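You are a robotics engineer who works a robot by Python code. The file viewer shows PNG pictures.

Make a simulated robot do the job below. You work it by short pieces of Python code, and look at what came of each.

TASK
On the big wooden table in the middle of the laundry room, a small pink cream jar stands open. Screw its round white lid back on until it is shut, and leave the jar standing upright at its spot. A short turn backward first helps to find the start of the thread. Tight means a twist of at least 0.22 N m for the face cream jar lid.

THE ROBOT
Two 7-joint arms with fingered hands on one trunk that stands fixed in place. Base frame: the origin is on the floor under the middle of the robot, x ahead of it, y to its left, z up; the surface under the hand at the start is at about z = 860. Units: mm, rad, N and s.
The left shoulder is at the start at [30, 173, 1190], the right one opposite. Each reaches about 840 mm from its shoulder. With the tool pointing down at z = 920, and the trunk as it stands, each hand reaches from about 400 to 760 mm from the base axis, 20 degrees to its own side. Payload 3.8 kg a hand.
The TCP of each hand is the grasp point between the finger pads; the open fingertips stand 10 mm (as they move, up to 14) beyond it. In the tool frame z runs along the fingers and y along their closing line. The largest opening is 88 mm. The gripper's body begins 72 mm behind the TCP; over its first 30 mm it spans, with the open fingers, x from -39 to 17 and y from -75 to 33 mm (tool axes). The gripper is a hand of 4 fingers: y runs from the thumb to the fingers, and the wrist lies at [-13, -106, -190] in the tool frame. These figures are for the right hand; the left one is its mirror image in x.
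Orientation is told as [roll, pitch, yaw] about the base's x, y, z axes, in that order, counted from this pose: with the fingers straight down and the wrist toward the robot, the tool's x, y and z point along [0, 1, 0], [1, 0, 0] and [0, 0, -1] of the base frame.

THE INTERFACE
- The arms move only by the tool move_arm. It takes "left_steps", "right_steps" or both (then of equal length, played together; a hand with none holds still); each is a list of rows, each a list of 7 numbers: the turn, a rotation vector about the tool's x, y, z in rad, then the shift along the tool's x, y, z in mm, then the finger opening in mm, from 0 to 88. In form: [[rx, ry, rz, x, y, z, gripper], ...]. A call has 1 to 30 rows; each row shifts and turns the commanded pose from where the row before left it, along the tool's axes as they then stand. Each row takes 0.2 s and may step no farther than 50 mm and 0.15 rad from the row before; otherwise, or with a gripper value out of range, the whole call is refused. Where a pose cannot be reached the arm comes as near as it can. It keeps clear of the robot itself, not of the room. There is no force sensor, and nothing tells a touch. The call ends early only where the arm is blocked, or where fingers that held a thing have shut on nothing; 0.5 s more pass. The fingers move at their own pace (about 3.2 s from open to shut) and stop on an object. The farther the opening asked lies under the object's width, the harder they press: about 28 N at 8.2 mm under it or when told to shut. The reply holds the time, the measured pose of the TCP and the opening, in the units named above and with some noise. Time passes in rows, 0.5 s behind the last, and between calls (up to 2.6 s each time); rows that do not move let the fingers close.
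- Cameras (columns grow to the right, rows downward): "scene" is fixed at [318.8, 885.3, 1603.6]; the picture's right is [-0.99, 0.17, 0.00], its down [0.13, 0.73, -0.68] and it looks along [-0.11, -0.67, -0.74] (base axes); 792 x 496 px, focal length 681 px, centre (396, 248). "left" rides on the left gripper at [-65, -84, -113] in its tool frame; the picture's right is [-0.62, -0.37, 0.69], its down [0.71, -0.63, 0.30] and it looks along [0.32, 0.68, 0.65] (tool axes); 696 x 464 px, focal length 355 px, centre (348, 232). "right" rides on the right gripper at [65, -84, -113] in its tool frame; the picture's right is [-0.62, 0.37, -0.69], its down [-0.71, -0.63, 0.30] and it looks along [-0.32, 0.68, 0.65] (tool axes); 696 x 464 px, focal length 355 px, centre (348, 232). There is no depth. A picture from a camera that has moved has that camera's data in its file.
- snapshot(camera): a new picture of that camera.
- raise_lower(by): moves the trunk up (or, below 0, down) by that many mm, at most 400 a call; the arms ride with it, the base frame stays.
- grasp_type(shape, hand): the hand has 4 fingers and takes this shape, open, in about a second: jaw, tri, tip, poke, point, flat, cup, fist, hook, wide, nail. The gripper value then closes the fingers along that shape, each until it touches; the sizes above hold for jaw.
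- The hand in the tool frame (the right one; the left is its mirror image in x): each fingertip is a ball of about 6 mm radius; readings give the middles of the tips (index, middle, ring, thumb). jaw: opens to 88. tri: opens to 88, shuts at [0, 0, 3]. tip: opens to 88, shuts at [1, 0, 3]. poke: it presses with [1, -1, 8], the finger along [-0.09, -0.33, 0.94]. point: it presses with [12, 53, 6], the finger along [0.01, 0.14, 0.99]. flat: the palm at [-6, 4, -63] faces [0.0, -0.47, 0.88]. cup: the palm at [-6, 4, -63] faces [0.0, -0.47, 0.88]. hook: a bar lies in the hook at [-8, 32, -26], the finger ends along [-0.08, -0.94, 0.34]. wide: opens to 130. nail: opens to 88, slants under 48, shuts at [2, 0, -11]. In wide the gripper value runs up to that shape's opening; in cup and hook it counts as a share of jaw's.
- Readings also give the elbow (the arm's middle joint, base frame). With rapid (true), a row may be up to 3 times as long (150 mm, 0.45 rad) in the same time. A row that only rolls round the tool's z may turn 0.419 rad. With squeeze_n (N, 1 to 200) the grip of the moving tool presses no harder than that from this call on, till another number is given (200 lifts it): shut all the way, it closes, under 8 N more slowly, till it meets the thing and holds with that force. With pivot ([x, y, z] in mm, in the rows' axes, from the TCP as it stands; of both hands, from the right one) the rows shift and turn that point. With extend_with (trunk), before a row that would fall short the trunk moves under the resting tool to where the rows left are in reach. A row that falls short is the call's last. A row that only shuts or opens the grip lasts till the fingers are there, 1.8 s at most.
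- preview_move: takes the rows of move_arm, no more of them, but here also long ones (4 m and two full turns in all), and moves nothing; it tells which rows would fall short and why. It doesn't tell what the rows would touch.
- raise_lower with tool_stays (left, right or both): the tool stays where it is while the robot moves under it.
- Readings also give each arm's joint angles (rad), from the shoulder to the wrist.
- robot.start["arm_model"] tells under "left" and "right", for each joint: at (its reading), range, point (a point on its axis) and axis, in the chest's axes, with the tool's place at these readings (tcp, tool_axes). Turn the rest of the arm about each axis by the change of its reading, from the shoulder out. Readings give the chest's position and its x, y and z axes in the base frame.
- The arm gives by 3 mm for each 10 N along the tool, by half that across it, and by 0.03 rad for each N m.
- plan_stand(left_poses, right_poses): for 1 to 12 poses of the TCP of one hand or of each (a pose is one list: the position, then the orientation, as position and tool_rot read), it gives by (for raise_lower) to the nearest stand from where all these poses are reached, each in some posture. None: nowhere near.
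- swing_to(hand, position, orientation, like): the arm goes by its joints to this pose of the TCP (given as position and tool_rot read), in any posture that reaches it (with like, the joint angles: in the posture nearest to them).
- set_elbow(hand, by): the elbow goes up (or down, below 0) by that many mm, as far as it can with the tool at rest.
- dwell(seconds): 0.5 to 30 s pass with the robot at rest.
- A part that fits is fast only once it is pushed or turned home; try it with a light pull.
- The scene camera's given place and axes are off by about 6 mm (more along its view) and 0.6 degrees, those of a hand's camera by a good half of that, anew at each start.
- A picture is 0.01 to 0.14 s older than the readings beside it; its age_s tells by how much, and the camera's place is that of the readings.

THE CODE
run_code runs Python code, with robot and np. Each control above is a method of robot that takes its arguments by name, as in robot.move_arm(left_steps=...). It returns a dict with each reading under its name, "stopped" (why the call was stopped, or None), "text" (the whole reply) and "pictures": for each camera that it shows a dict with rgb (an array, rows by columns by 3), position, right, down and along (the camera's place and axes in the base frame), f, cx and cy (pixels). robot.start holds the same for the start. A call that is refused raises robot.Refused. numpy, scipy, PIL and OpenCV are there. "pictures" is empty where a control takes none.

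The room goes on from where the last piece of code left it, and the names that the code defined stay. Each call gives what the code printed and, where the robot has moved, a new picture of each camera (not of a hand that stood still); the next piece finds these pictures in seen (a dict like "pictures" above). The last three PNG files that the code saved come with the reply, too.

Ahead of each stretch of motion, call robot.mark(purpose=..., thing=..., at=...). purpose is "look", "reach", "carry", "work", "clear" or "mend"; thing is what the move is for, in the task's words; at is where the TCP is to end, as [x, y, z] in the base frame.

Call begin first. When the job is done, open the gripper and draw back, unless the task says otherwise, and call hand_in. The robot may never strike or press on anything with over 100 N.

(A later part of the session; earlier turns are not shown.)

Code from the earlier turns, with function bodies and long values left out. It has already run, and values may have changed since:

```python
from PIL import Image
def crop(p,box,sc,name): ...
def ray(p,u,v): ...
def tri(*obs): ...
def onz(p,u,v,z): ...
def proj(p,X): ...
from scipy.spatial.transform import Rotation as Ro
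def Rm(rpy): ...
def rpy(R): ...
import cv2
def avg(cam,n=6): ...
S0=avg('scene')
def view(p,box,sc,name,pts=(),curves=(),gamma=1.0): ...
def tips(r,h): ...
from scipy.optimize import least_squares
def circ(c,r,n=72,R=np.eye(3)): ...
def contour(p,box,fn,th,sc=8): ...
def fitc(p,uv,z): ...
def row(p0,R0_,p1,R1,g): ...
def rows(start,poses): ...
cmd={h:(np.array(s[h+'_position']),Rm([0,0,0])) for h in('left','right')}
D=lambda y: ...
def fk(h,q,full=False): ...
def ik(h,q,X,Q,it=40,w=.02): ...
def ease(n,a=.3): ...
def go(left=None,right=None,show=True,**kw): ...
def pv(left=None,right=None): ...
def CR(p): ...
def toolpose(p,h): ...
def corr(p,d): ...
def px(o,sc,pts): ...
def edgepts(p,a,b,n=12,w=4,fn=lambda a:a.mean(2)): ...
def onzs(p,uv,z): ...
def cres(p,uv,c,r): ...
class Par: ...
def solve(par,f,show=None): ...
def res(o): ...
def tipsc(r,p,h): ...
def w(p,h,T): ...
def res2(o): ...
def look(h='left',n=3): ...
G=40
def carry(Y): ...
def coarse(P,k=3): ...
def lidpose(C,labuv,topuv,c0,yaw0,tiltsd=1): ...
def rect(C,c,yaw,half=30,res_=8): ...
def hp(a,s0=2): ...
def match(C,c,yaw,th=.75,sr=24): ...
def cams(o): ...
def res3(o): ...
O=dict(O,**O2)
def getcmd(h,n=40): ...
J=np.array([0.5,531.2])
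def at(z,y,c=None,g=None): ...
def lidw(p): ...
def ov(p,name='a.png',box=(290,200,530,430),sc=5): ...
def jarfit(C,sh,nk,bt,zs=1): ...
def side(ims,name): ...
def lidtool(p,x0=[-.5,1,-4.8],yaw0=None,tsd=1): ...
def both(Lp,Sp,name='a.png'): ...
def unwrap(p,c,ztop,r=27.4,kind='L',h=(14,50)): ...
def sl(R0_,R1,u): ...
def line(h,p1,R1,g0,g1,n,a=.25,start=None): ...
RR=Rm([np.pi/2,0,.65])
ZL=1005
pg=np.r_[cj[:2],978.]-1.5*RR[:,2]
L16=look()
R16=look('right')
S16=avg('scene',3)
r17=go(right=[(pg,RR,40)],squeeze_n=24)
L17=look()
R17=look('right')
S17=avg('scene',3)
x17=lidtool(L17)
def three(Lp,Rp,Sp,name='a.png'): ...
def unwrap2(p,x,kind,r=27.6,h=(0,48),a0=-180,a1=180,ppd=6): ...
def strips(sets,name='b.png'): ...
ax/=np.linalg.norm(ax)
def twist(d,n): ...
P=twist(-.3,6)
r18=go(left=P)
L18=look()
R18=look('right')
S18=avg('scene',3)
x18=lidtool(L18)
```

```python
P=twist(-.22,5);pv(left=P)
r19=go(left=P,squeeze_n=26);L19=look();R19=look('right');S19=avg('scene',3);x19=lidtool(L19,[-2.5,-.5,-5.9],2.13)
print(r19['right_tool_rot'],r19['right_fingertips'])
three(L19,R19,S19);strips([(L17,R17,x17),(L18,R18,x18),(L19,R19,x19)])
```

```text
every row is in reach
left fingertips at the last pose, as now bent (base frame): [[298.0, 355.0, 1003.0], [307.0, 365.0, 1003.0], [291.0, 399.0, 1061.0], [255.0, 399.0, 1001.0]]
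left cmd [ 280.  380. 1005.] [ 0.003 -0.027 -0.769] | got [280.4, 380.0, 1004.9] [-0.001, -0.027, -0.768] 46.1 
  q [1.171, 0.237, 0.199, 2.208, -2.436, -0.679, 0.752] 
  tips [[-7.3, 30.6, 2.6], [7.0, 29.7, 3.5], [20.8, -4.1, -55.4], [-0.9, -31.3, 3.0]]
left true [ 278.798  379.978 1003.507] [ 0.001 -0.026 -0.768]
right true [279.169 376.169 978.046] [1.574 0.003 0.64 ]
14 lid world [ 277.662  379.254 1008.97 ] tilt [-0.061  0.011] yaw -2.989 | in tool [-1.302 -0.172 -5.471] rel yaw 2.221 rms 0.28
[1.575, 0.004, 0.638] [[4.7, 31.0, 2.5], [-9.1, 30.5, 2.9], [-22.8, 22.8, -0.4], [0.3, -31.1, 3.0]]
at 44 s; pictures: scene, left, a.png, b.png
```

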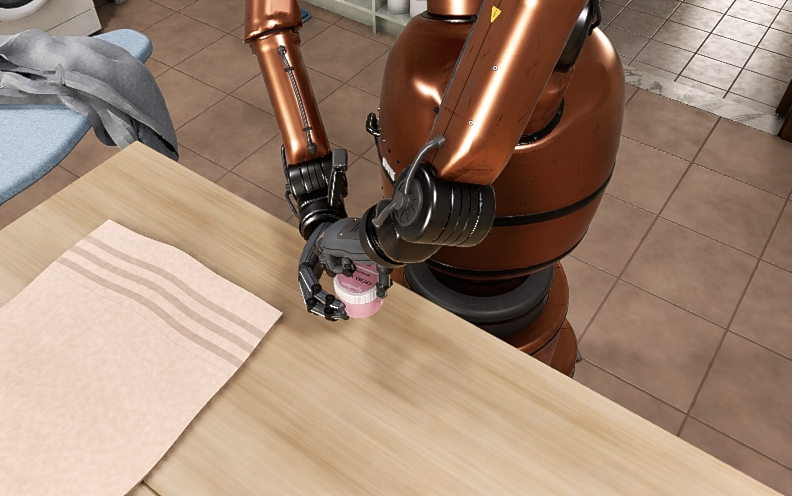

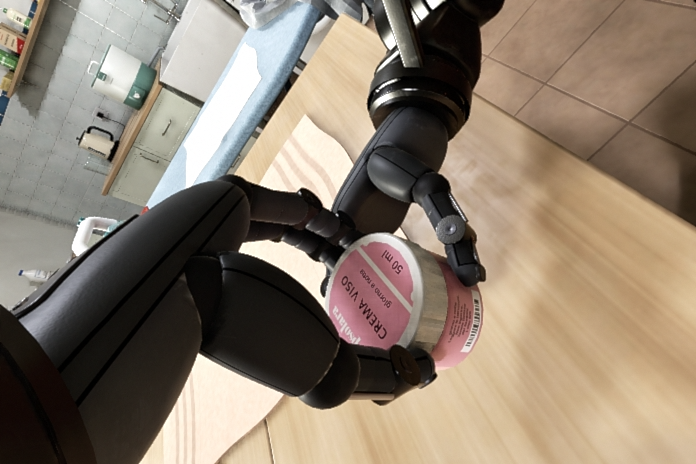

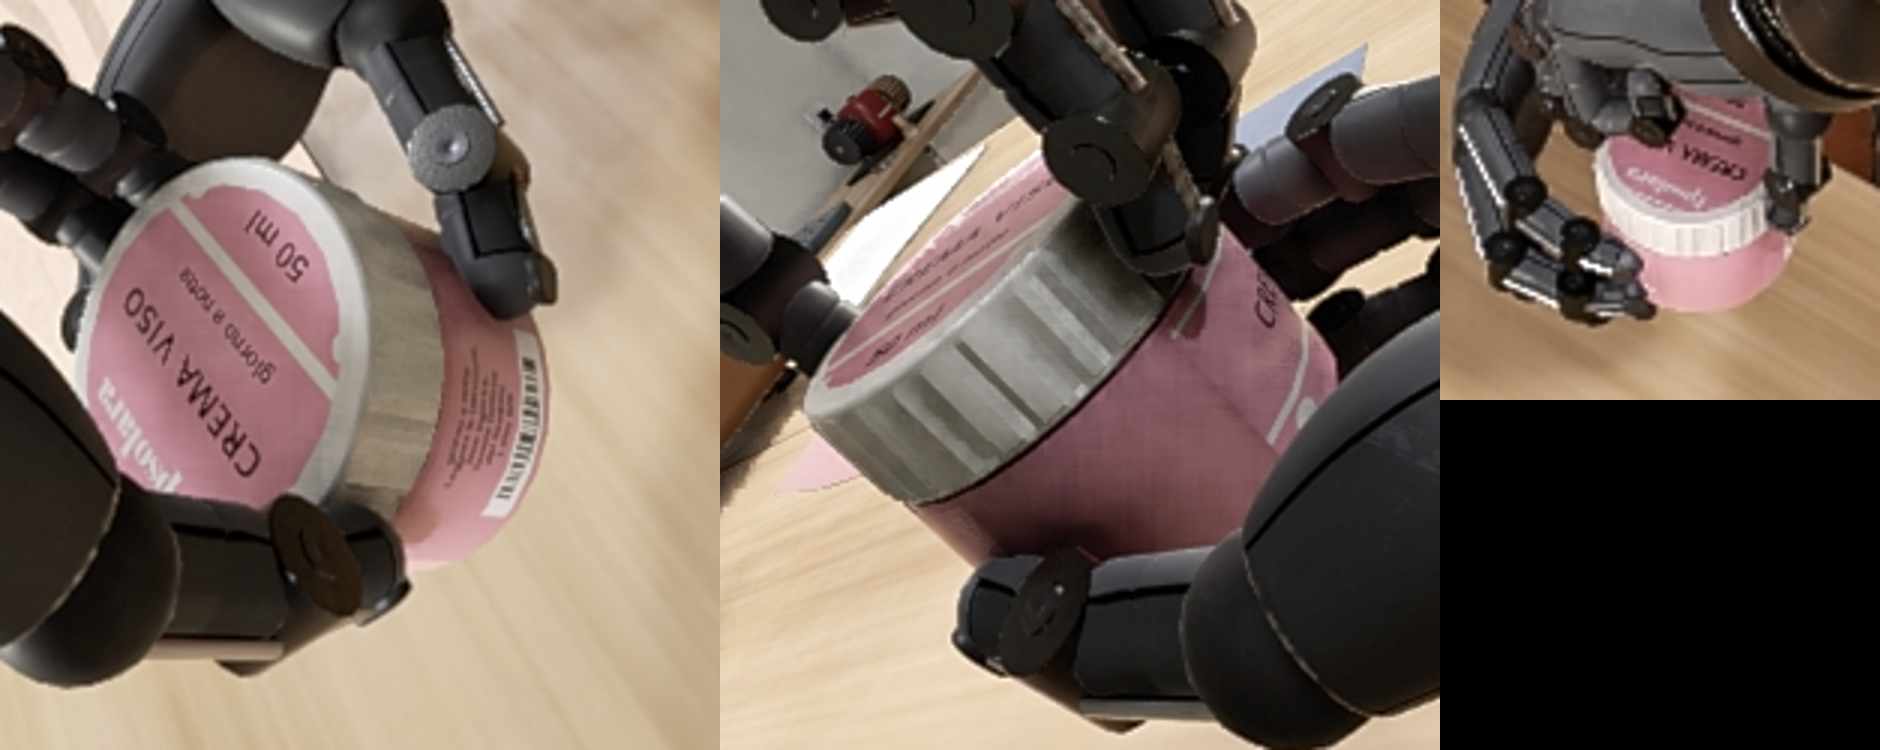

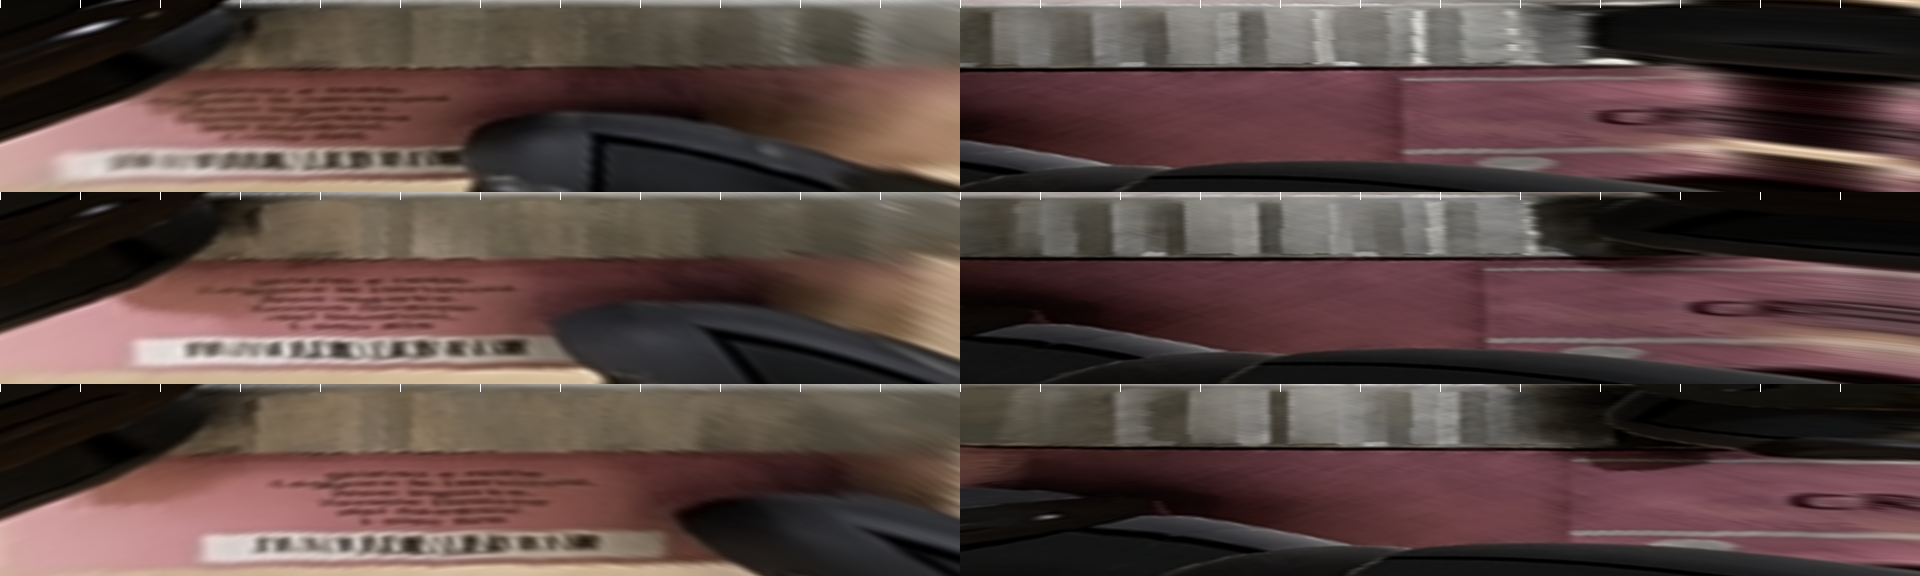

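```python
def g8(p): return cv2.cvtColor(np.clip(p['rgb'],0,255).astype(np.uint8),cv2.COLOR_RGB2GRAY)
def dirs(p,uv):
    d=np.c_[(uv[:,0]+.5-p['cx'])/p['f'],(uv[:,1]+.5-p['cy'])/p['f'],np.ones(len(uv))];return d/np.linalg.norm(d,axis=1)[:,None]
def smallrot(pa,pb,mask):
    a,b=g8(pa),g8(pb);f=cv2.goodFeaturesToTrack(a,200,.02,6,mask=mask)
    g,st,_=cv2.calcOpticalFlowPyrLK(a,b,f,None);f=f[st[:,0]==1,0];g=g[st[:,0]==1,0]
    A=dirs(pa,f);Bv=dirs(pb,g)
    r=least_squares(lambda x:(Ro.from_rotvec(x).apply(Bv)-A).ravel(),np.zeros(3),loss='cauchy',f_scale=5e-4)
    return CR(pa)@r.x
mR=np.zeros((464,696),np.uint8);mR[:35,:560]=255;mR[:130,335:470]=255;mR[250:400,:70]=255
np.set_printoptions(precision=4)
for p in(R17,R18,R19): print('right',smallrot(R16,p,mR))
sift=cv2.SIFT_create(contrastThreshold=.015)
def bigrot(pa,pb):
    Ca,Cb=corr(pa,O['L']),corr(pb,O['L'])
    m=np.zeros((464,696),np.uint8);m[:225,:170]=255;m[:165,:300]=255;m[:300,:45]=255
    ka,da=sift.detectAndCompute(g8(pa),m);kb,db=sift.detectAndCompute(g8(pb),m)
    ms=[x for x,y in cv2.BFMatcher().knnMatch(da,db,k=2) if x.distance<.8*y.distance]
    A=dirs(Ca,np.array([ka[x.queryIdx].pt for x in ms]))@CR(Ca).T;Bv=dirs(Cb,np.array([kb[x.trainIdx].pt for x in ms]))@CR(Cb).T
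    print(len(ms))
    out=[]
    for x,a,b in zip(ms,A,Bv):
        out.append((*np.round(ka[x.queryIdx].pt),np.arctan2(a[1],a[0]),np.arcsin(a[2]),np.arctan2(b[1],b[0])-np.arctan2(a[1],a[0]),np.arcsin(b[2])-np.arcsin(a[2])))
    out=np.array(out);print(out[(abs(out[:,4])<.08)&(abs(out[:,5])<.03)][:25],Cb['position']-Ca['position'])
bigrot(L17,L19)
for p,uv in((L17,None),):
    pass
def trect(p):
    C=corr(p,O['L']);X,Y=np.meshgrid(np.arange(300,900,1.),np.arange(0,600,1.));uv=proj(C,np.stack([X,Y,0*X+862],-1))-.5
    return cv2.remap(np.asarray(C['rgb'],np.float32),uv[...,0].astype(np.float32),uv[...,1].astype(np.float32),cv2.INTER_CUBIC).clip(0,255).astype(np.uint8)
Image.fromarray(np.hstack([trect(p) for p in(L17,L18,L19)])).save('a.png')
a,b=getcmd('left',12);print(a,rpy(b),rpy(cmd['left'][1]))
```

```text
right [ 0.0002 -0.0005  0.0014]
right [-0.0008 -0.0013 -0.0067]
right [-0.0009 -0.0004 -0.0112]
40
[[102.      51.       0.0448  -0.0122  -0.0151   0.0024]
 [107.      57.       0.0509  -0.0244  -0.0379  -0.011 ]
 [110.      54.       0.0414  -0.0273  -0.0151   0.0022]
 [155.      26.      -0.0619  -0.0786  -0.0432   0.0044]
 [155.      26.      -0.0619  -0.0786  -0.0432   0.0044]] [-11.8612  54.2693  -3.6256]
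[[ -7.0367  29.986    3.0073]
 [  7.2226  29.0788   3.0255]
 [ 20.9717  -4.0112 -56.0379]
 [ -0.9758 -32.0969   2.9628]] 0.27344250342853943
[ 280.4207  379.8999 1005.0532] [ 0.0033 -0.0275 -0.7694] [ 0.0033 -0.0267 -0.7694]
at 44 s; pictures: scene, a.png
```

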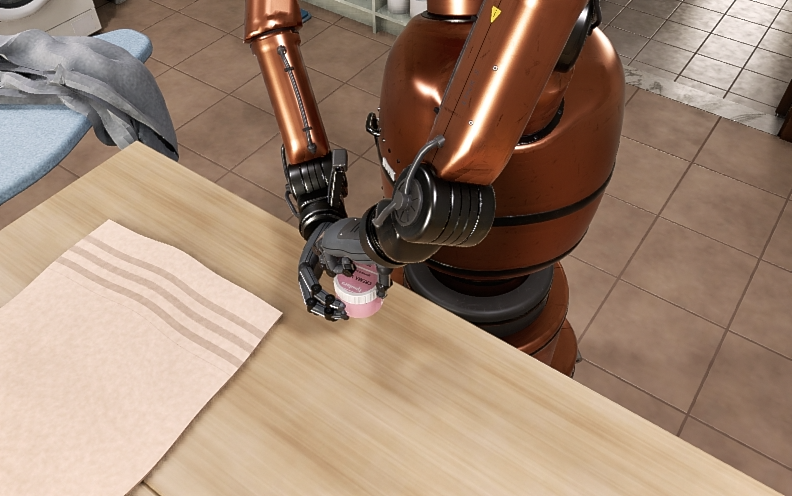

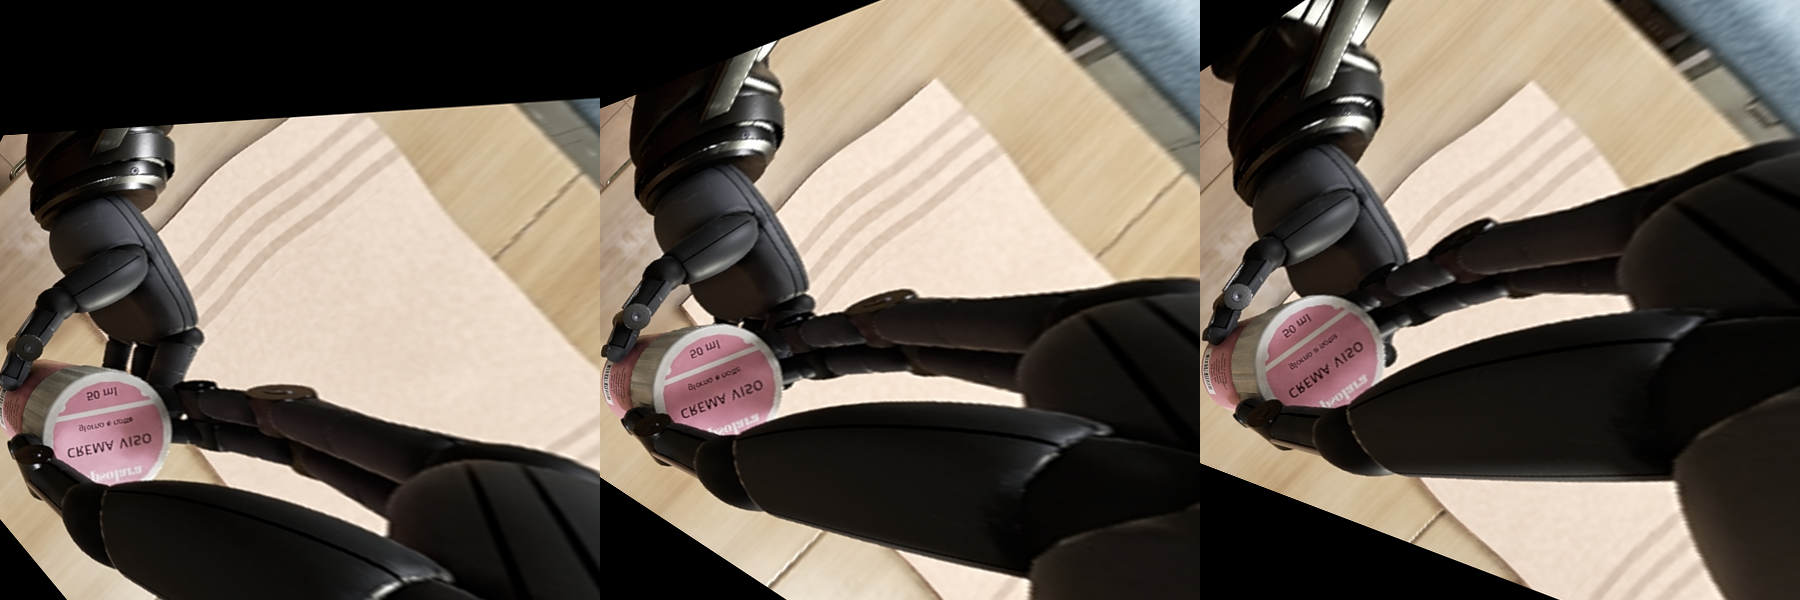

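```python
np.set_printoptions(precision=3)
P=twist(-.16,4);pv(left=P)
r20=go(left=P);L20=look();R20=look('right');S20=avg('scene',3);x20=lidtool(L20,[-1.8,-.3,-5.6],2.17)
print(r20['right_tool_rot'],r20['right_fingertips'],'give',1000*smallrot(R16,R20,mR))
three(L20,R20,S20);strips([(L17,R17,x17),(L18,R18,x18),(L19,R19,x19),(L20,R20,x20)])
```

```text
every row is in reach
left fingertips at the last pose, as now bent (base frame): [[293.0, 352.0, 1003.0], [303.0, 361.0, 1003.0], [293.0, 397.0, 1061.0], [261.0, 405.0, 1001.0]]
left cmd [ 280.  380. 1005.] [ 0.007 -0.034 -0.929] | got [280.4, 380.4, 1004.9] [0.004, -0.035, -0.924] 45.7 
  q [1.143, 0.271, 0.185, 2.143, -2.555, -0.768, 0.742] 
  tips [[-8.7, 30.4, 3.8], [7.0, 29.7, 3.5], [20.8, -4.1, -55.4], [-0.9, -31.3, 3.0]]
left true [ 280.565  379.828 1004.356] [ 0.003 -0.036 -0.925]
right true [279.254 376.151 978.007] [1.574 0.003 0.639]
14 lid world [ 279.291  379.167 1010.091] tilt [-0.062  0.021] yaw -3.152 | in tool [-1.4   -0.031 -5.743] rel yaw 2.226 rms 0.27
[1.575, 0.004, 0.638] [[4.7, 31.0, 2.5], [-9.1, 30.5, 2.9], [-22.8, 22.8, -0.4], [0.3, -31.1, 3.0]] give [ -1.226  -0.766 -12.302]
at 45 s; pictures: scene, left, a.png, b.png
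```

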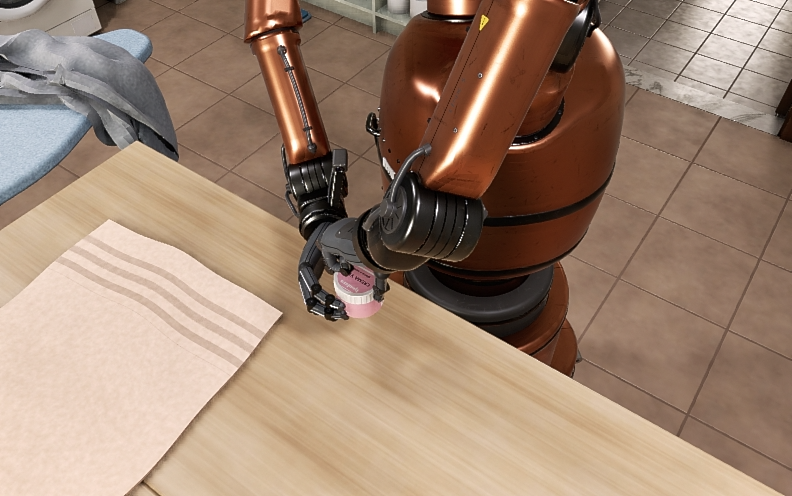

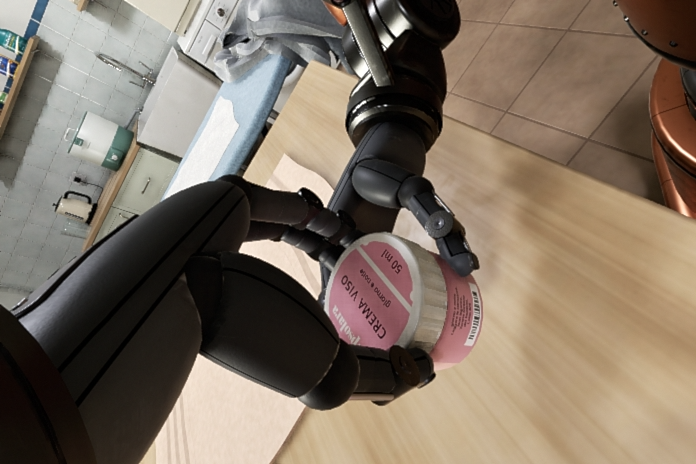

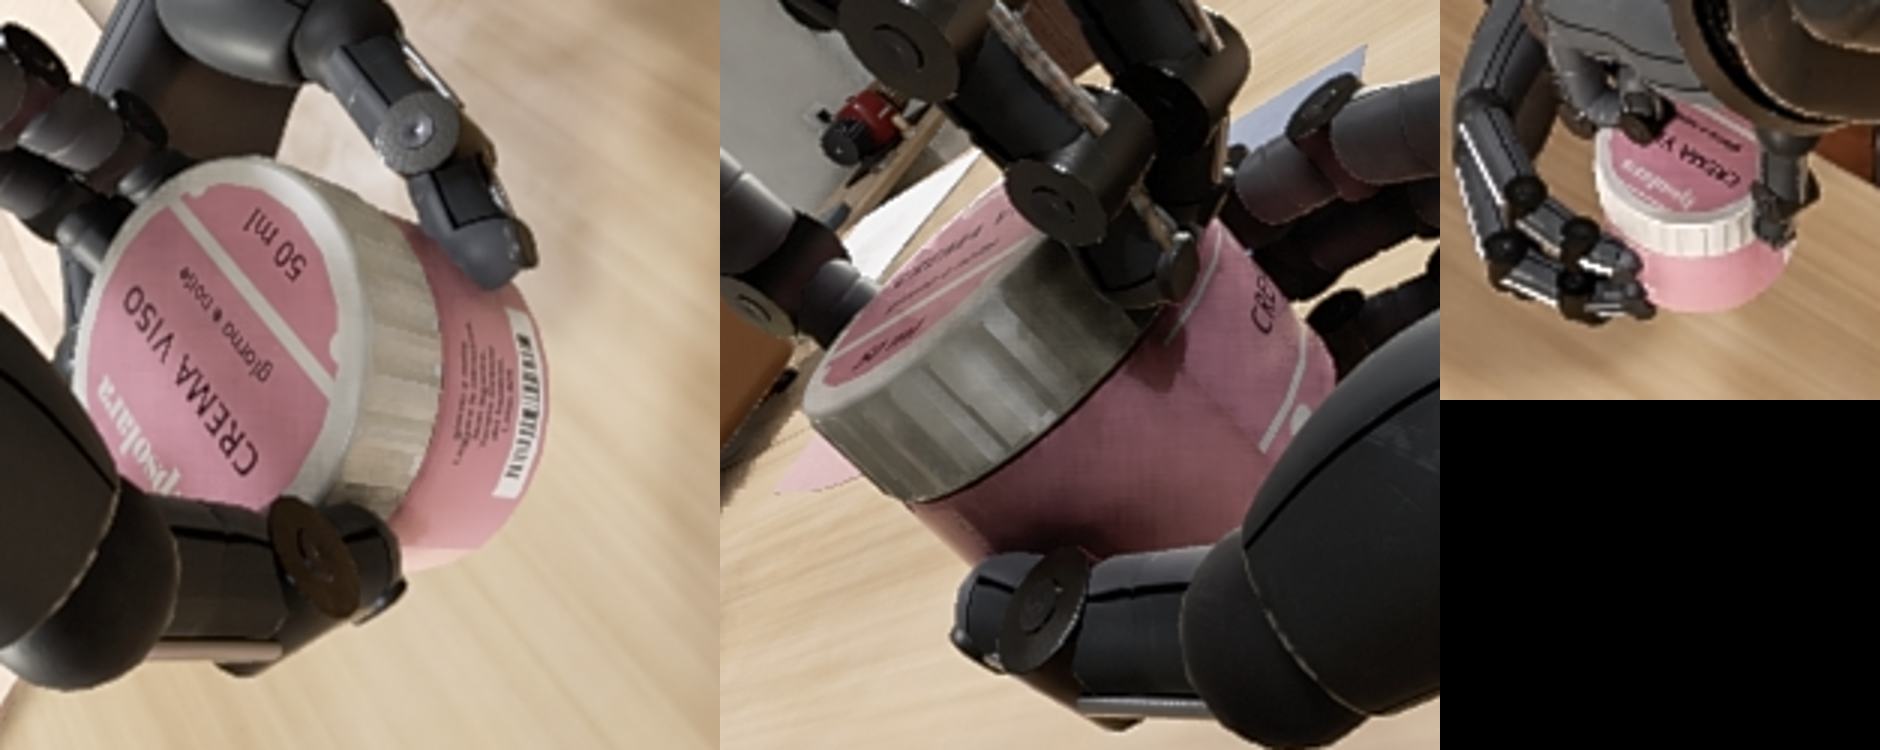

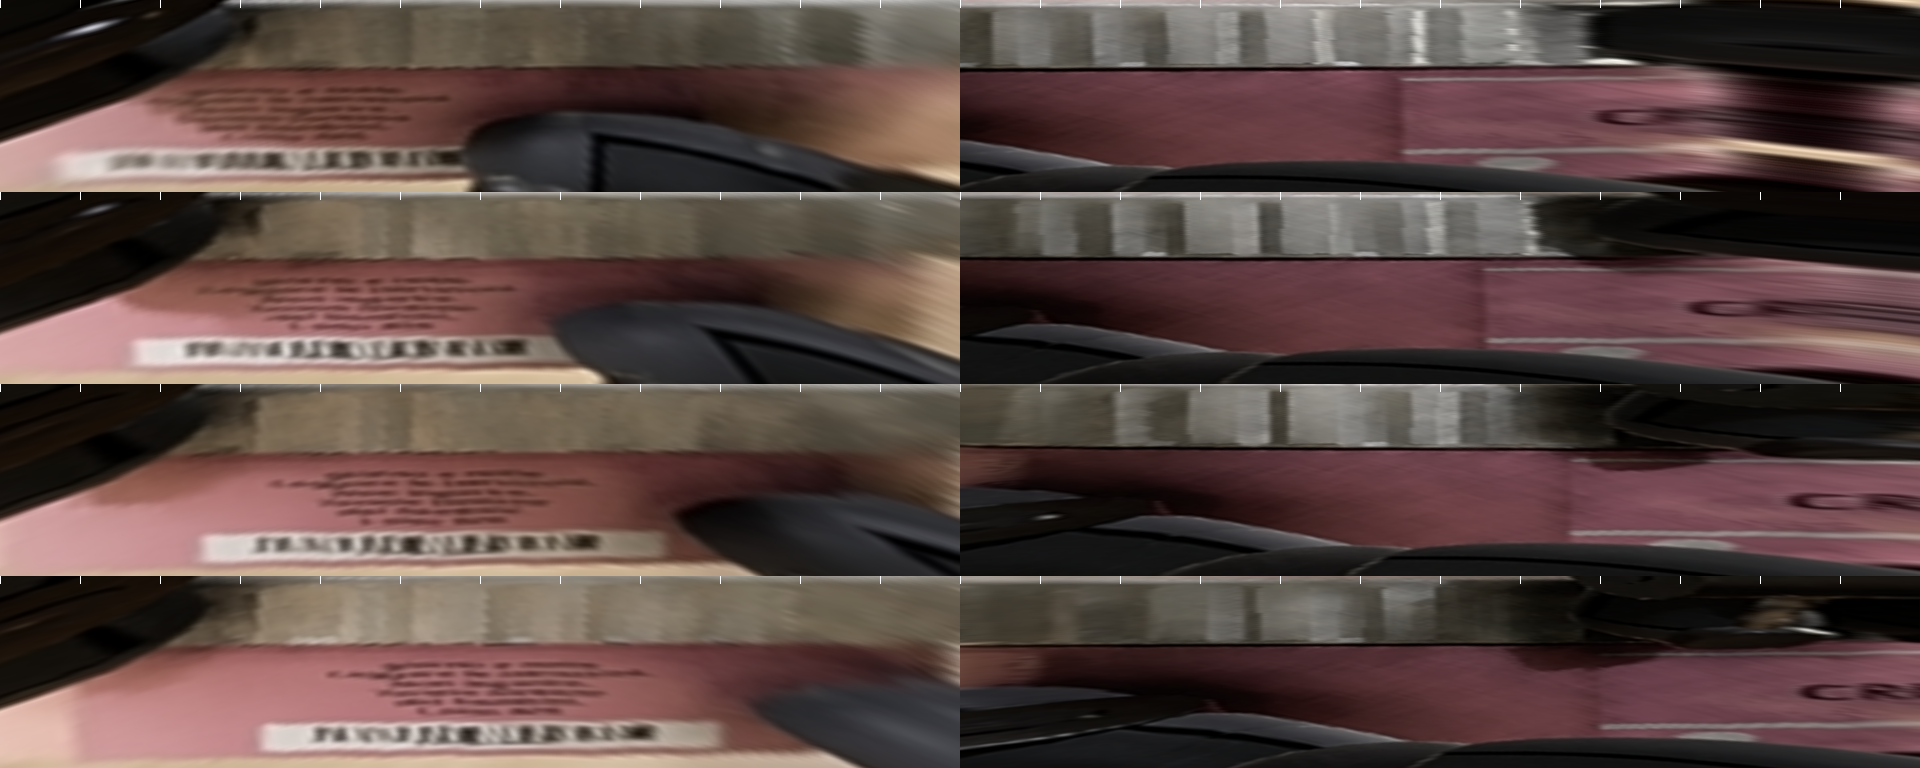

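```python
P=twist(-.24,6)
t=robot.preview_move(left_steps=rows(cmd['left'],P))['text'];print(t);pv(left=twist(-.8,8))
if t.startswith('every'):
    r21=go(left=P);L21=look();R21=look('right');S21=avg('scene',3);x21=lidtool(L21,[-1.8,-.3,-5.6],2.19)
    print(r21['right_tool_rot'],r21['right_fingertips'],'give',1000*smallrot(R16,R21,mR))
    three(L21,R21,S21);strips([(L17,R17,x17),(L19,R19,x19),(L20,R20,x20),(L21,R21,x21)])
```

```text
every row is in reach
left fingertips at the last pose, as now bent (base frame): [[285.0, 349.0, 1002.0], [298.0, 356.0, 1003.0], [296.0, 394.0, 1061.0], [267.0, 409.0, 1001.0]]
every row is in reach
left fingertips at the last pose, as now bent (base frame): [[268.0, 351.0, 1002.0], [283.0, 350.0, 1004.0], [300.0, 384.0, 1061.0], [285.0, 411.0, 1000.0]]
left cmd [ 280.  380. 1005.] [ 0.015 -0.044 -1.169] | got [280.2, 380.7, 1003.5] [0.009, -0.042, -1.166] 45.4 
  q [1.094, 0.319, 0.175, 2.053, -2.712, -0.895, 0.707] 
  tips [[-7.2, 31.5, 3.5], [7.0, 29.7, 3.5], [20.8, -4.1, -55.4], [-0.9, -31.3, 3.0]]
left true [ 280.305  381.094 1005.117] [ 0.01  -0.045 -1.163]
right true [279.118 376.49  977.994] [1.575 0.003 0.632]
15 lid world [ 277.994  380.05  1010.551] tilt [-0.051  0.001] yaw -3.319 | in tool [-2.483  0.287 -5.451] rel yaw 2.156 rms 0.44
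[1.572, 0.004, 0.635] [[4.2, 30.5, 3.2], [-8.9, 30.8, 3.3], [-22.8, 22.8, -0.4], [0.2, -30.6, 3.0]] give [ -0.222  -0.918 -17.108]
at 47 s; pictures: scene, left, a.png, b.png
```

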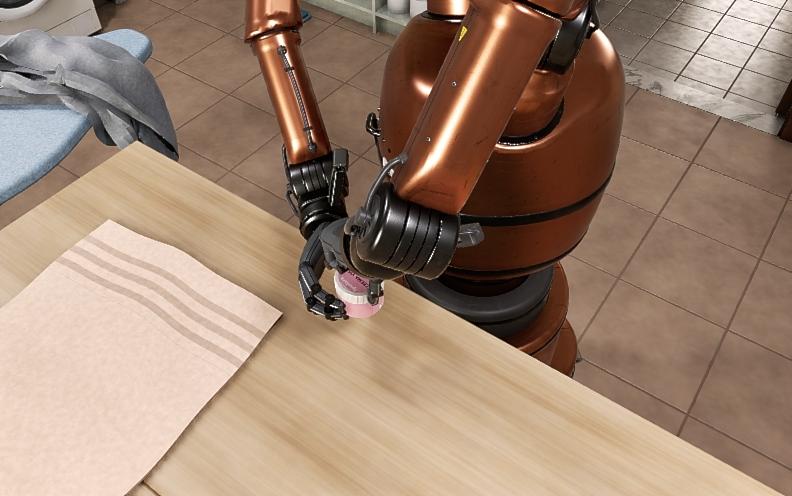

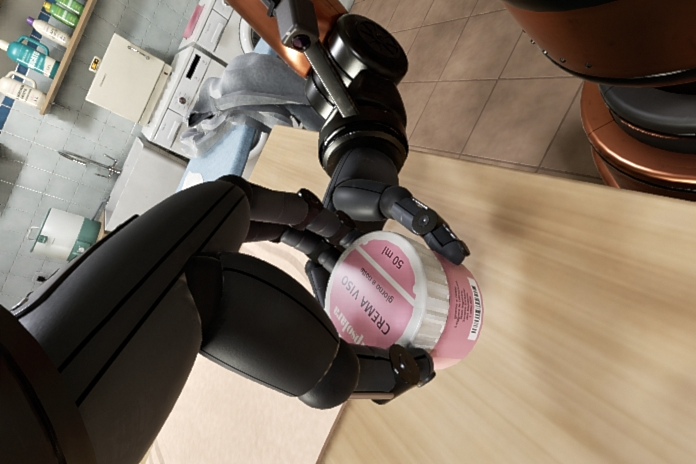

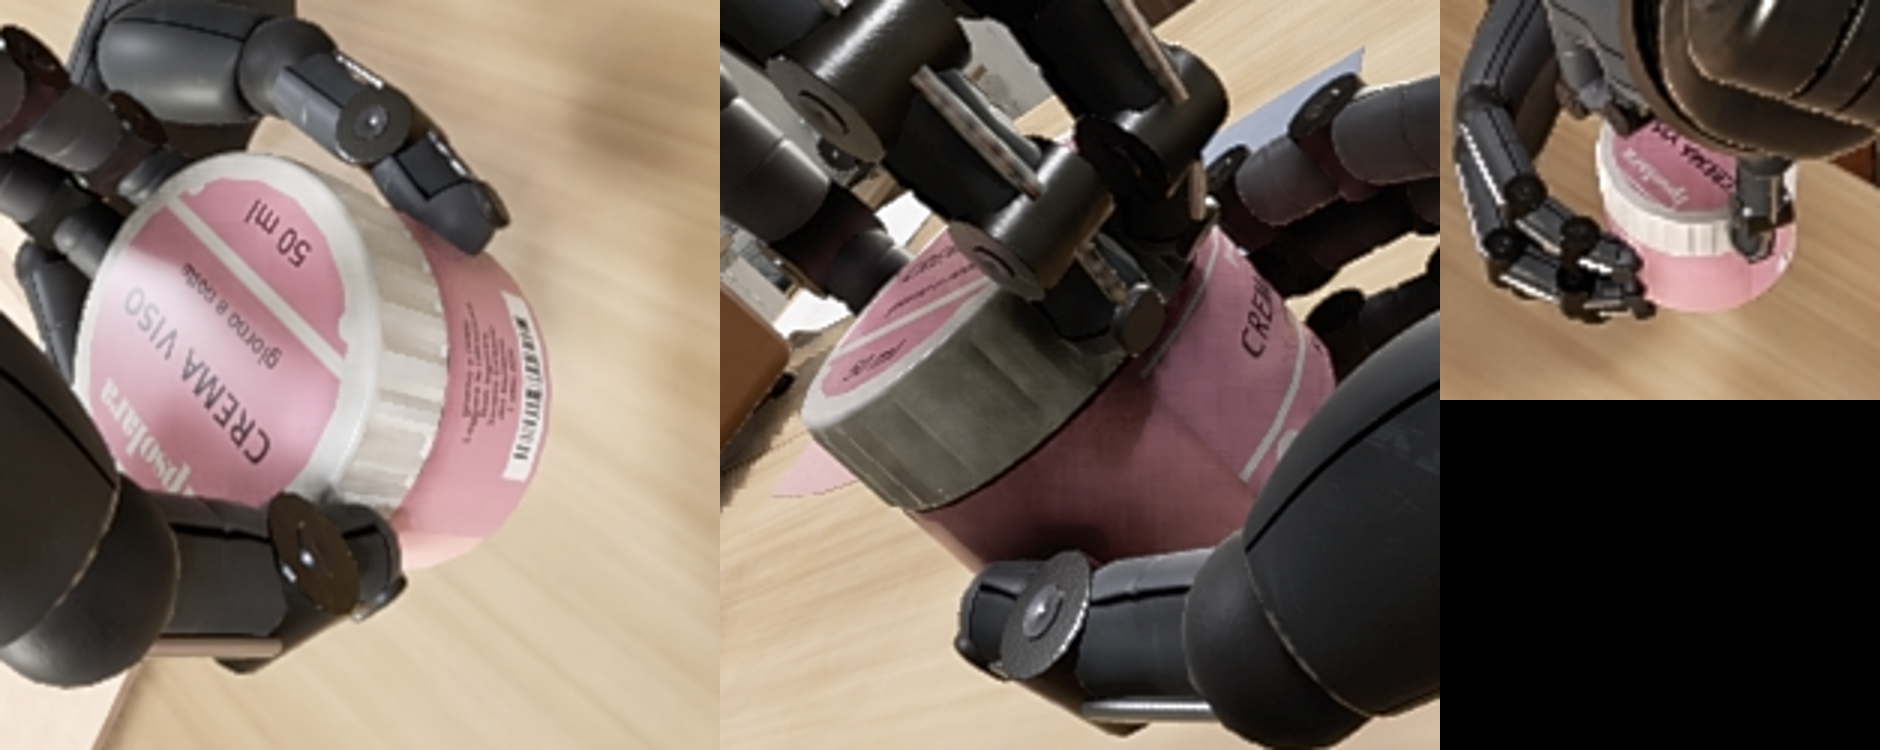

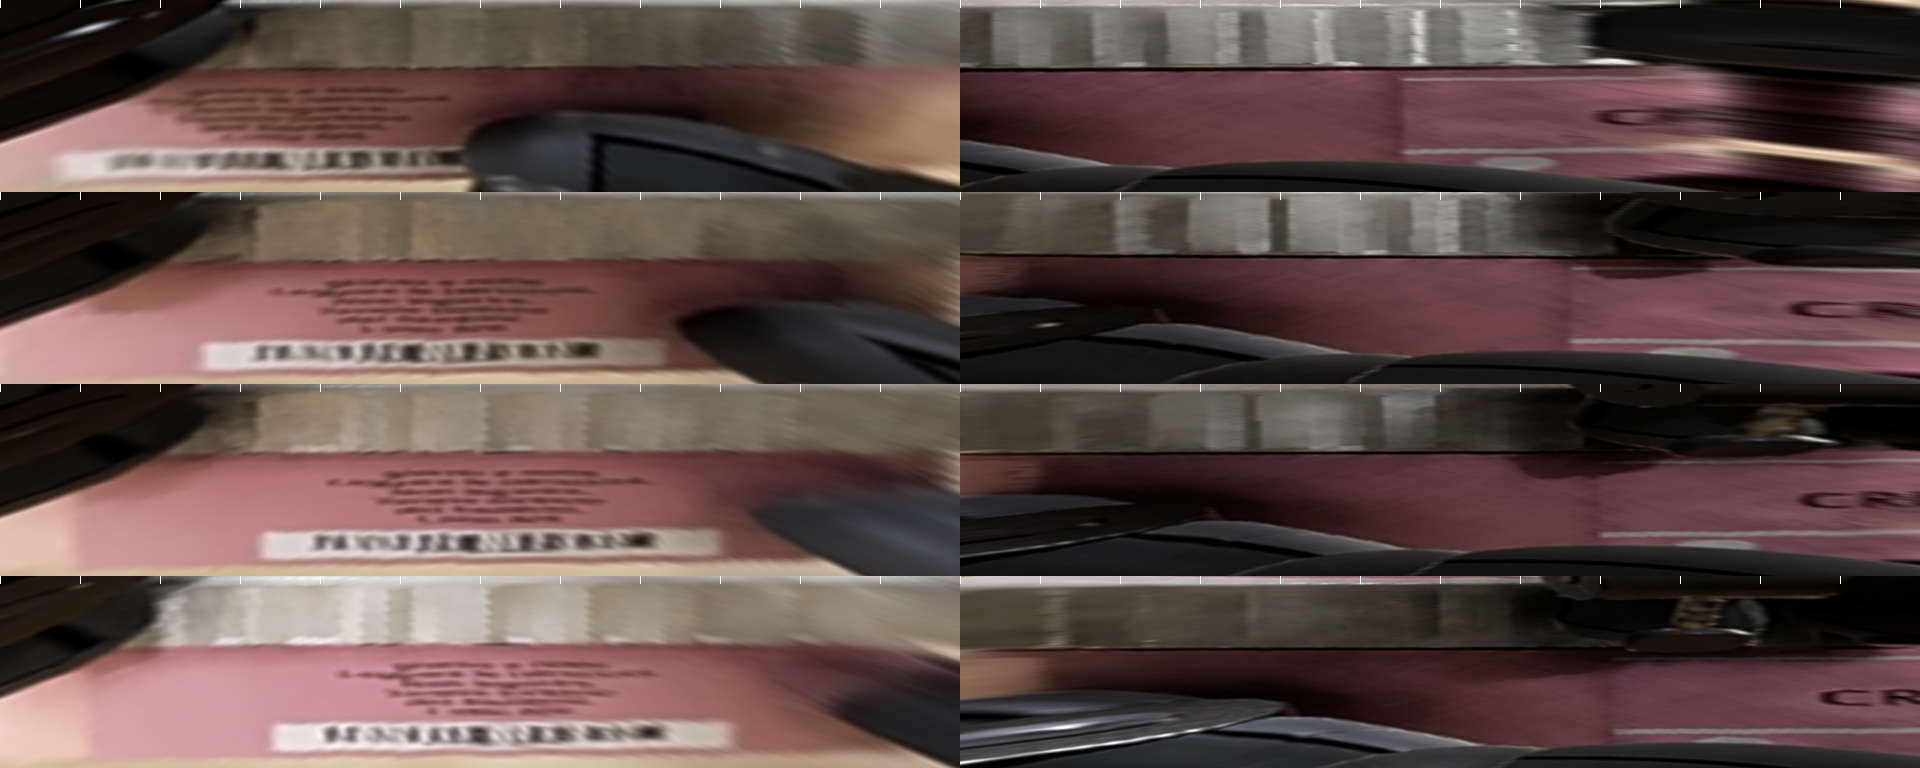

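```python
back=pg-RR[:,2]*75
robot.mark(purpose='clear',thing='pink cream jar',at=[float(v) for v in back])
r22=go(right=[(pg,RR,76)]);L22=look();R22=look('right');S22=avg('scene',3);x22=lidtool(L22,[-1.8,-.3,-5.6],2.22)
print(r22['left_tool_rot'],r22['left_fingertips'],'right give',1000*smallrot(R16,R22,mR))
mL=np.zeros((464,696),np.uint8);mL[:180,:150]=255;mL[:260,:70]=255
print('left springback',1000*smallrot(L21,L22,mL))
three(L22,R22,S22);strips([(L17,R17,x17),(L21,R21,x21),(L22,R22,x22)])
```

```text
right cmd [280.039 376.655 978.   ] [1.571 0.    0.65 ] | got [279.3, 377.3, 977.0] [1.571, 0.001, 0.651] 75.4 
  q [-0.34, 1.632, 0.4, 1.557, -1.138, -0.866, 1.354] 
  tips [[5.3, 43.8, 3.3], [-9.2, 43.9, 3.2], [-22.6, 43.8, 0.7], [-0.4, -44.7, 2.1]]
left true [ 280.782  379.966 1005.463] [ 0.016 -0.05  -1.175]
right true [279.197 376.945 978.425] [1.575 0.004 0.651]
11 lid world [ 279.236  379.968 1011.199] tilt [-0.03  -0.039] yaw -3.471 | in tool [-1.336 -0.311 -5.78 ] rel yaw 2.297 rms 0.38
[0.015, -0.049, -1.173] [[-8.3, 28.7, 3.5], [7.0, 29.7, 3.5], [20.8, -4.1, -55.4], [1.8, -32.0, 1.6]] right give [-0.374 -0.491 -0.133]
left springback [ -2.213  -6.561 -15.969]
at 48 s; pictures: scene, right, a.png, b.png
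```

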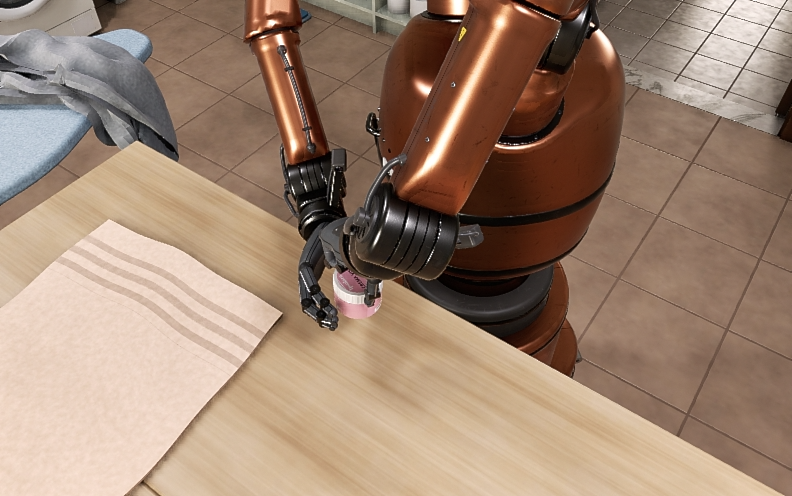

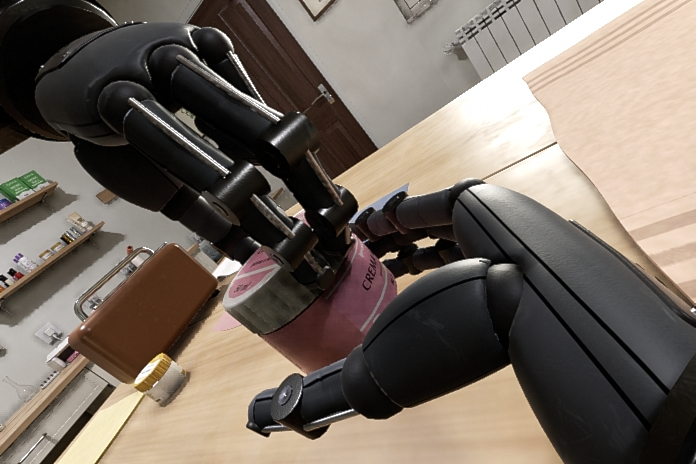

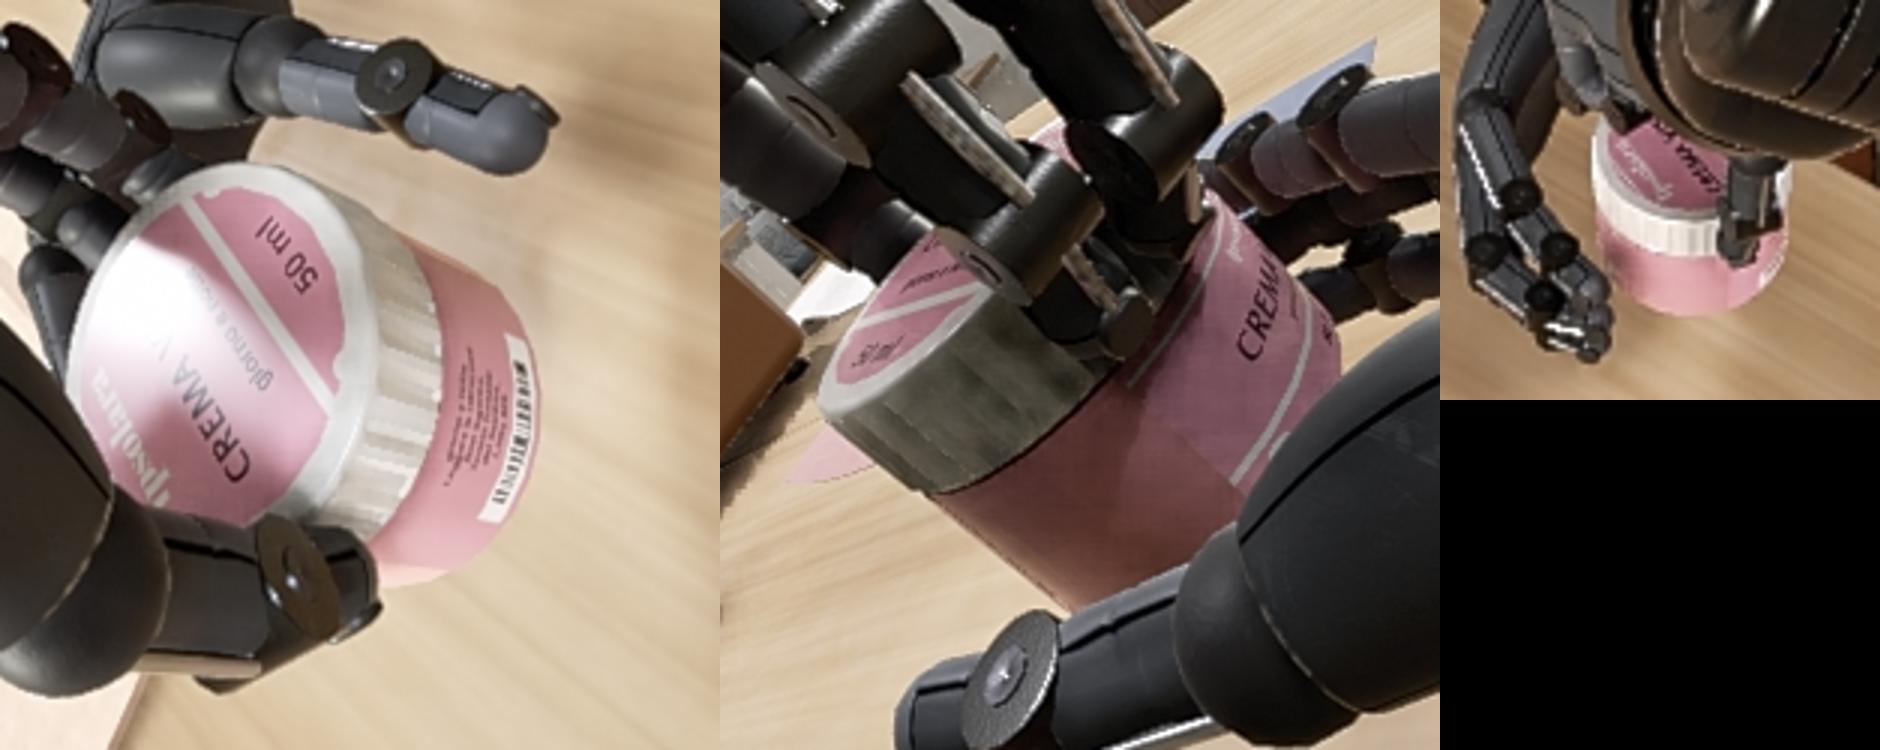

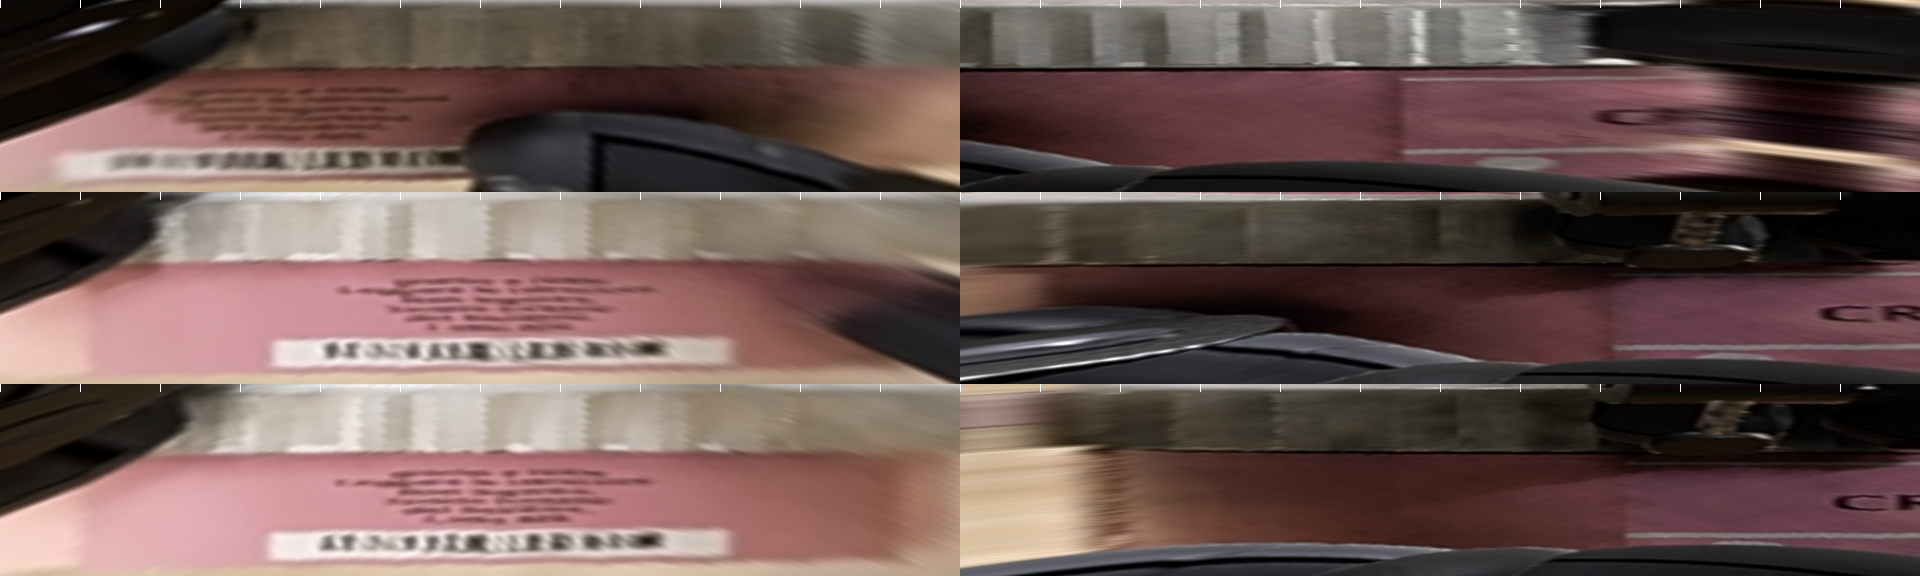

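```python
JF=np.array([2.0,532.7]);YF=-.2
n=15
PR=line('right',pg-RR[:,2]*120+[0,0,0],RR,76,86,8,.35);PR+=[PR[-1]]*(n-8)
p0,Ra=cmd['left'];p1=np.r_[JF,914.]
PL=[(p0,Ra,G)]+[(np.r_[(p0+(p1-p0)*u)[:2],p0[2]+(p1[2]-p0[2])*u**2.5],sl(Ra,D(YF),u),G) for u in ease(n-1,.35)]
t=robot.preview_move(left_steps=rows(cmd['left'],PL),right_steps=rows(cmd['right'],PR))['text'];print(t)
if t.startswith('every'):
    robot.mark(purpose='carry',thing='pink cream jar',at=[2.0,532.7,903])
    r23=go(left=PL,right=PR);L23=look();S23=avg('scene',3);x23=lidtool(L23,[-1.3,-.3,-5.7],2.29);both(L23,S23)
    Image.fromarray(np.vstack([unwrap(S0,J,909,kind='S'),unwrap(S23,x23,x23[2],kind='S')])).save('b.png')
```

```text
every row is in reach
left fingertips at the last pose, as now bent (base frame): [[29.0, 519.0, 910.0], [32.0, 534.0, 911.0], [3.0, 554.0, 970.0], [-29.0, 541.0, 912.0]]
right fingertips at the last pose, as now bent (base frame): [[386.0, 310.0, 983.0], [386.0, 310.0, 969.0], [387.0, 309.0, 955.0], [315.0, 256.0, 978.0]]
left cmd [  2.  532.7 914. ] [ 0.   0.  -0.2] | got [3.1, 533.3, 912.9] [-0.001, 0.0, -0.2] 45.6 
  q [1.805, 0.553, -0.101, 1.885, -2.239, -0.981, 0.307] 
  tips [[-7.3, 30.1, 3.3], [7.0, 29.7, 3.5], [20.8, -4.1, -55.4], [-1.0, -31.4, 2.7]]
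right cmd [352.661 281.125 978.   ] [1.571 0.    0.65 ] | got [352.6, 281.6, 977.3] [1.571, 0.001, 0.651] 84.2 
  q [-0.155, 1.497, 0.276, 1.602, -1.405, -0.942, 1.573] 
  tips [[4.7, 47.4, 2.6], [-9.4, 48.0, 3.2], [-22.8, 49.8, 0.8], [-0.2, -49.1, 1.8]]
left true [  2.755 532.418 913.794] [ 0.001  0.001 -0.198]
14 lid world [  2.273 530.215 919.275] tilt [-0.005  0.001] yaw -2.422 | in tool [-2.252 -0.042 -5.482] rel yaw 2.224 rms 0.43
at 52 s; pictures: scene, right, left, a.png, b.png
```

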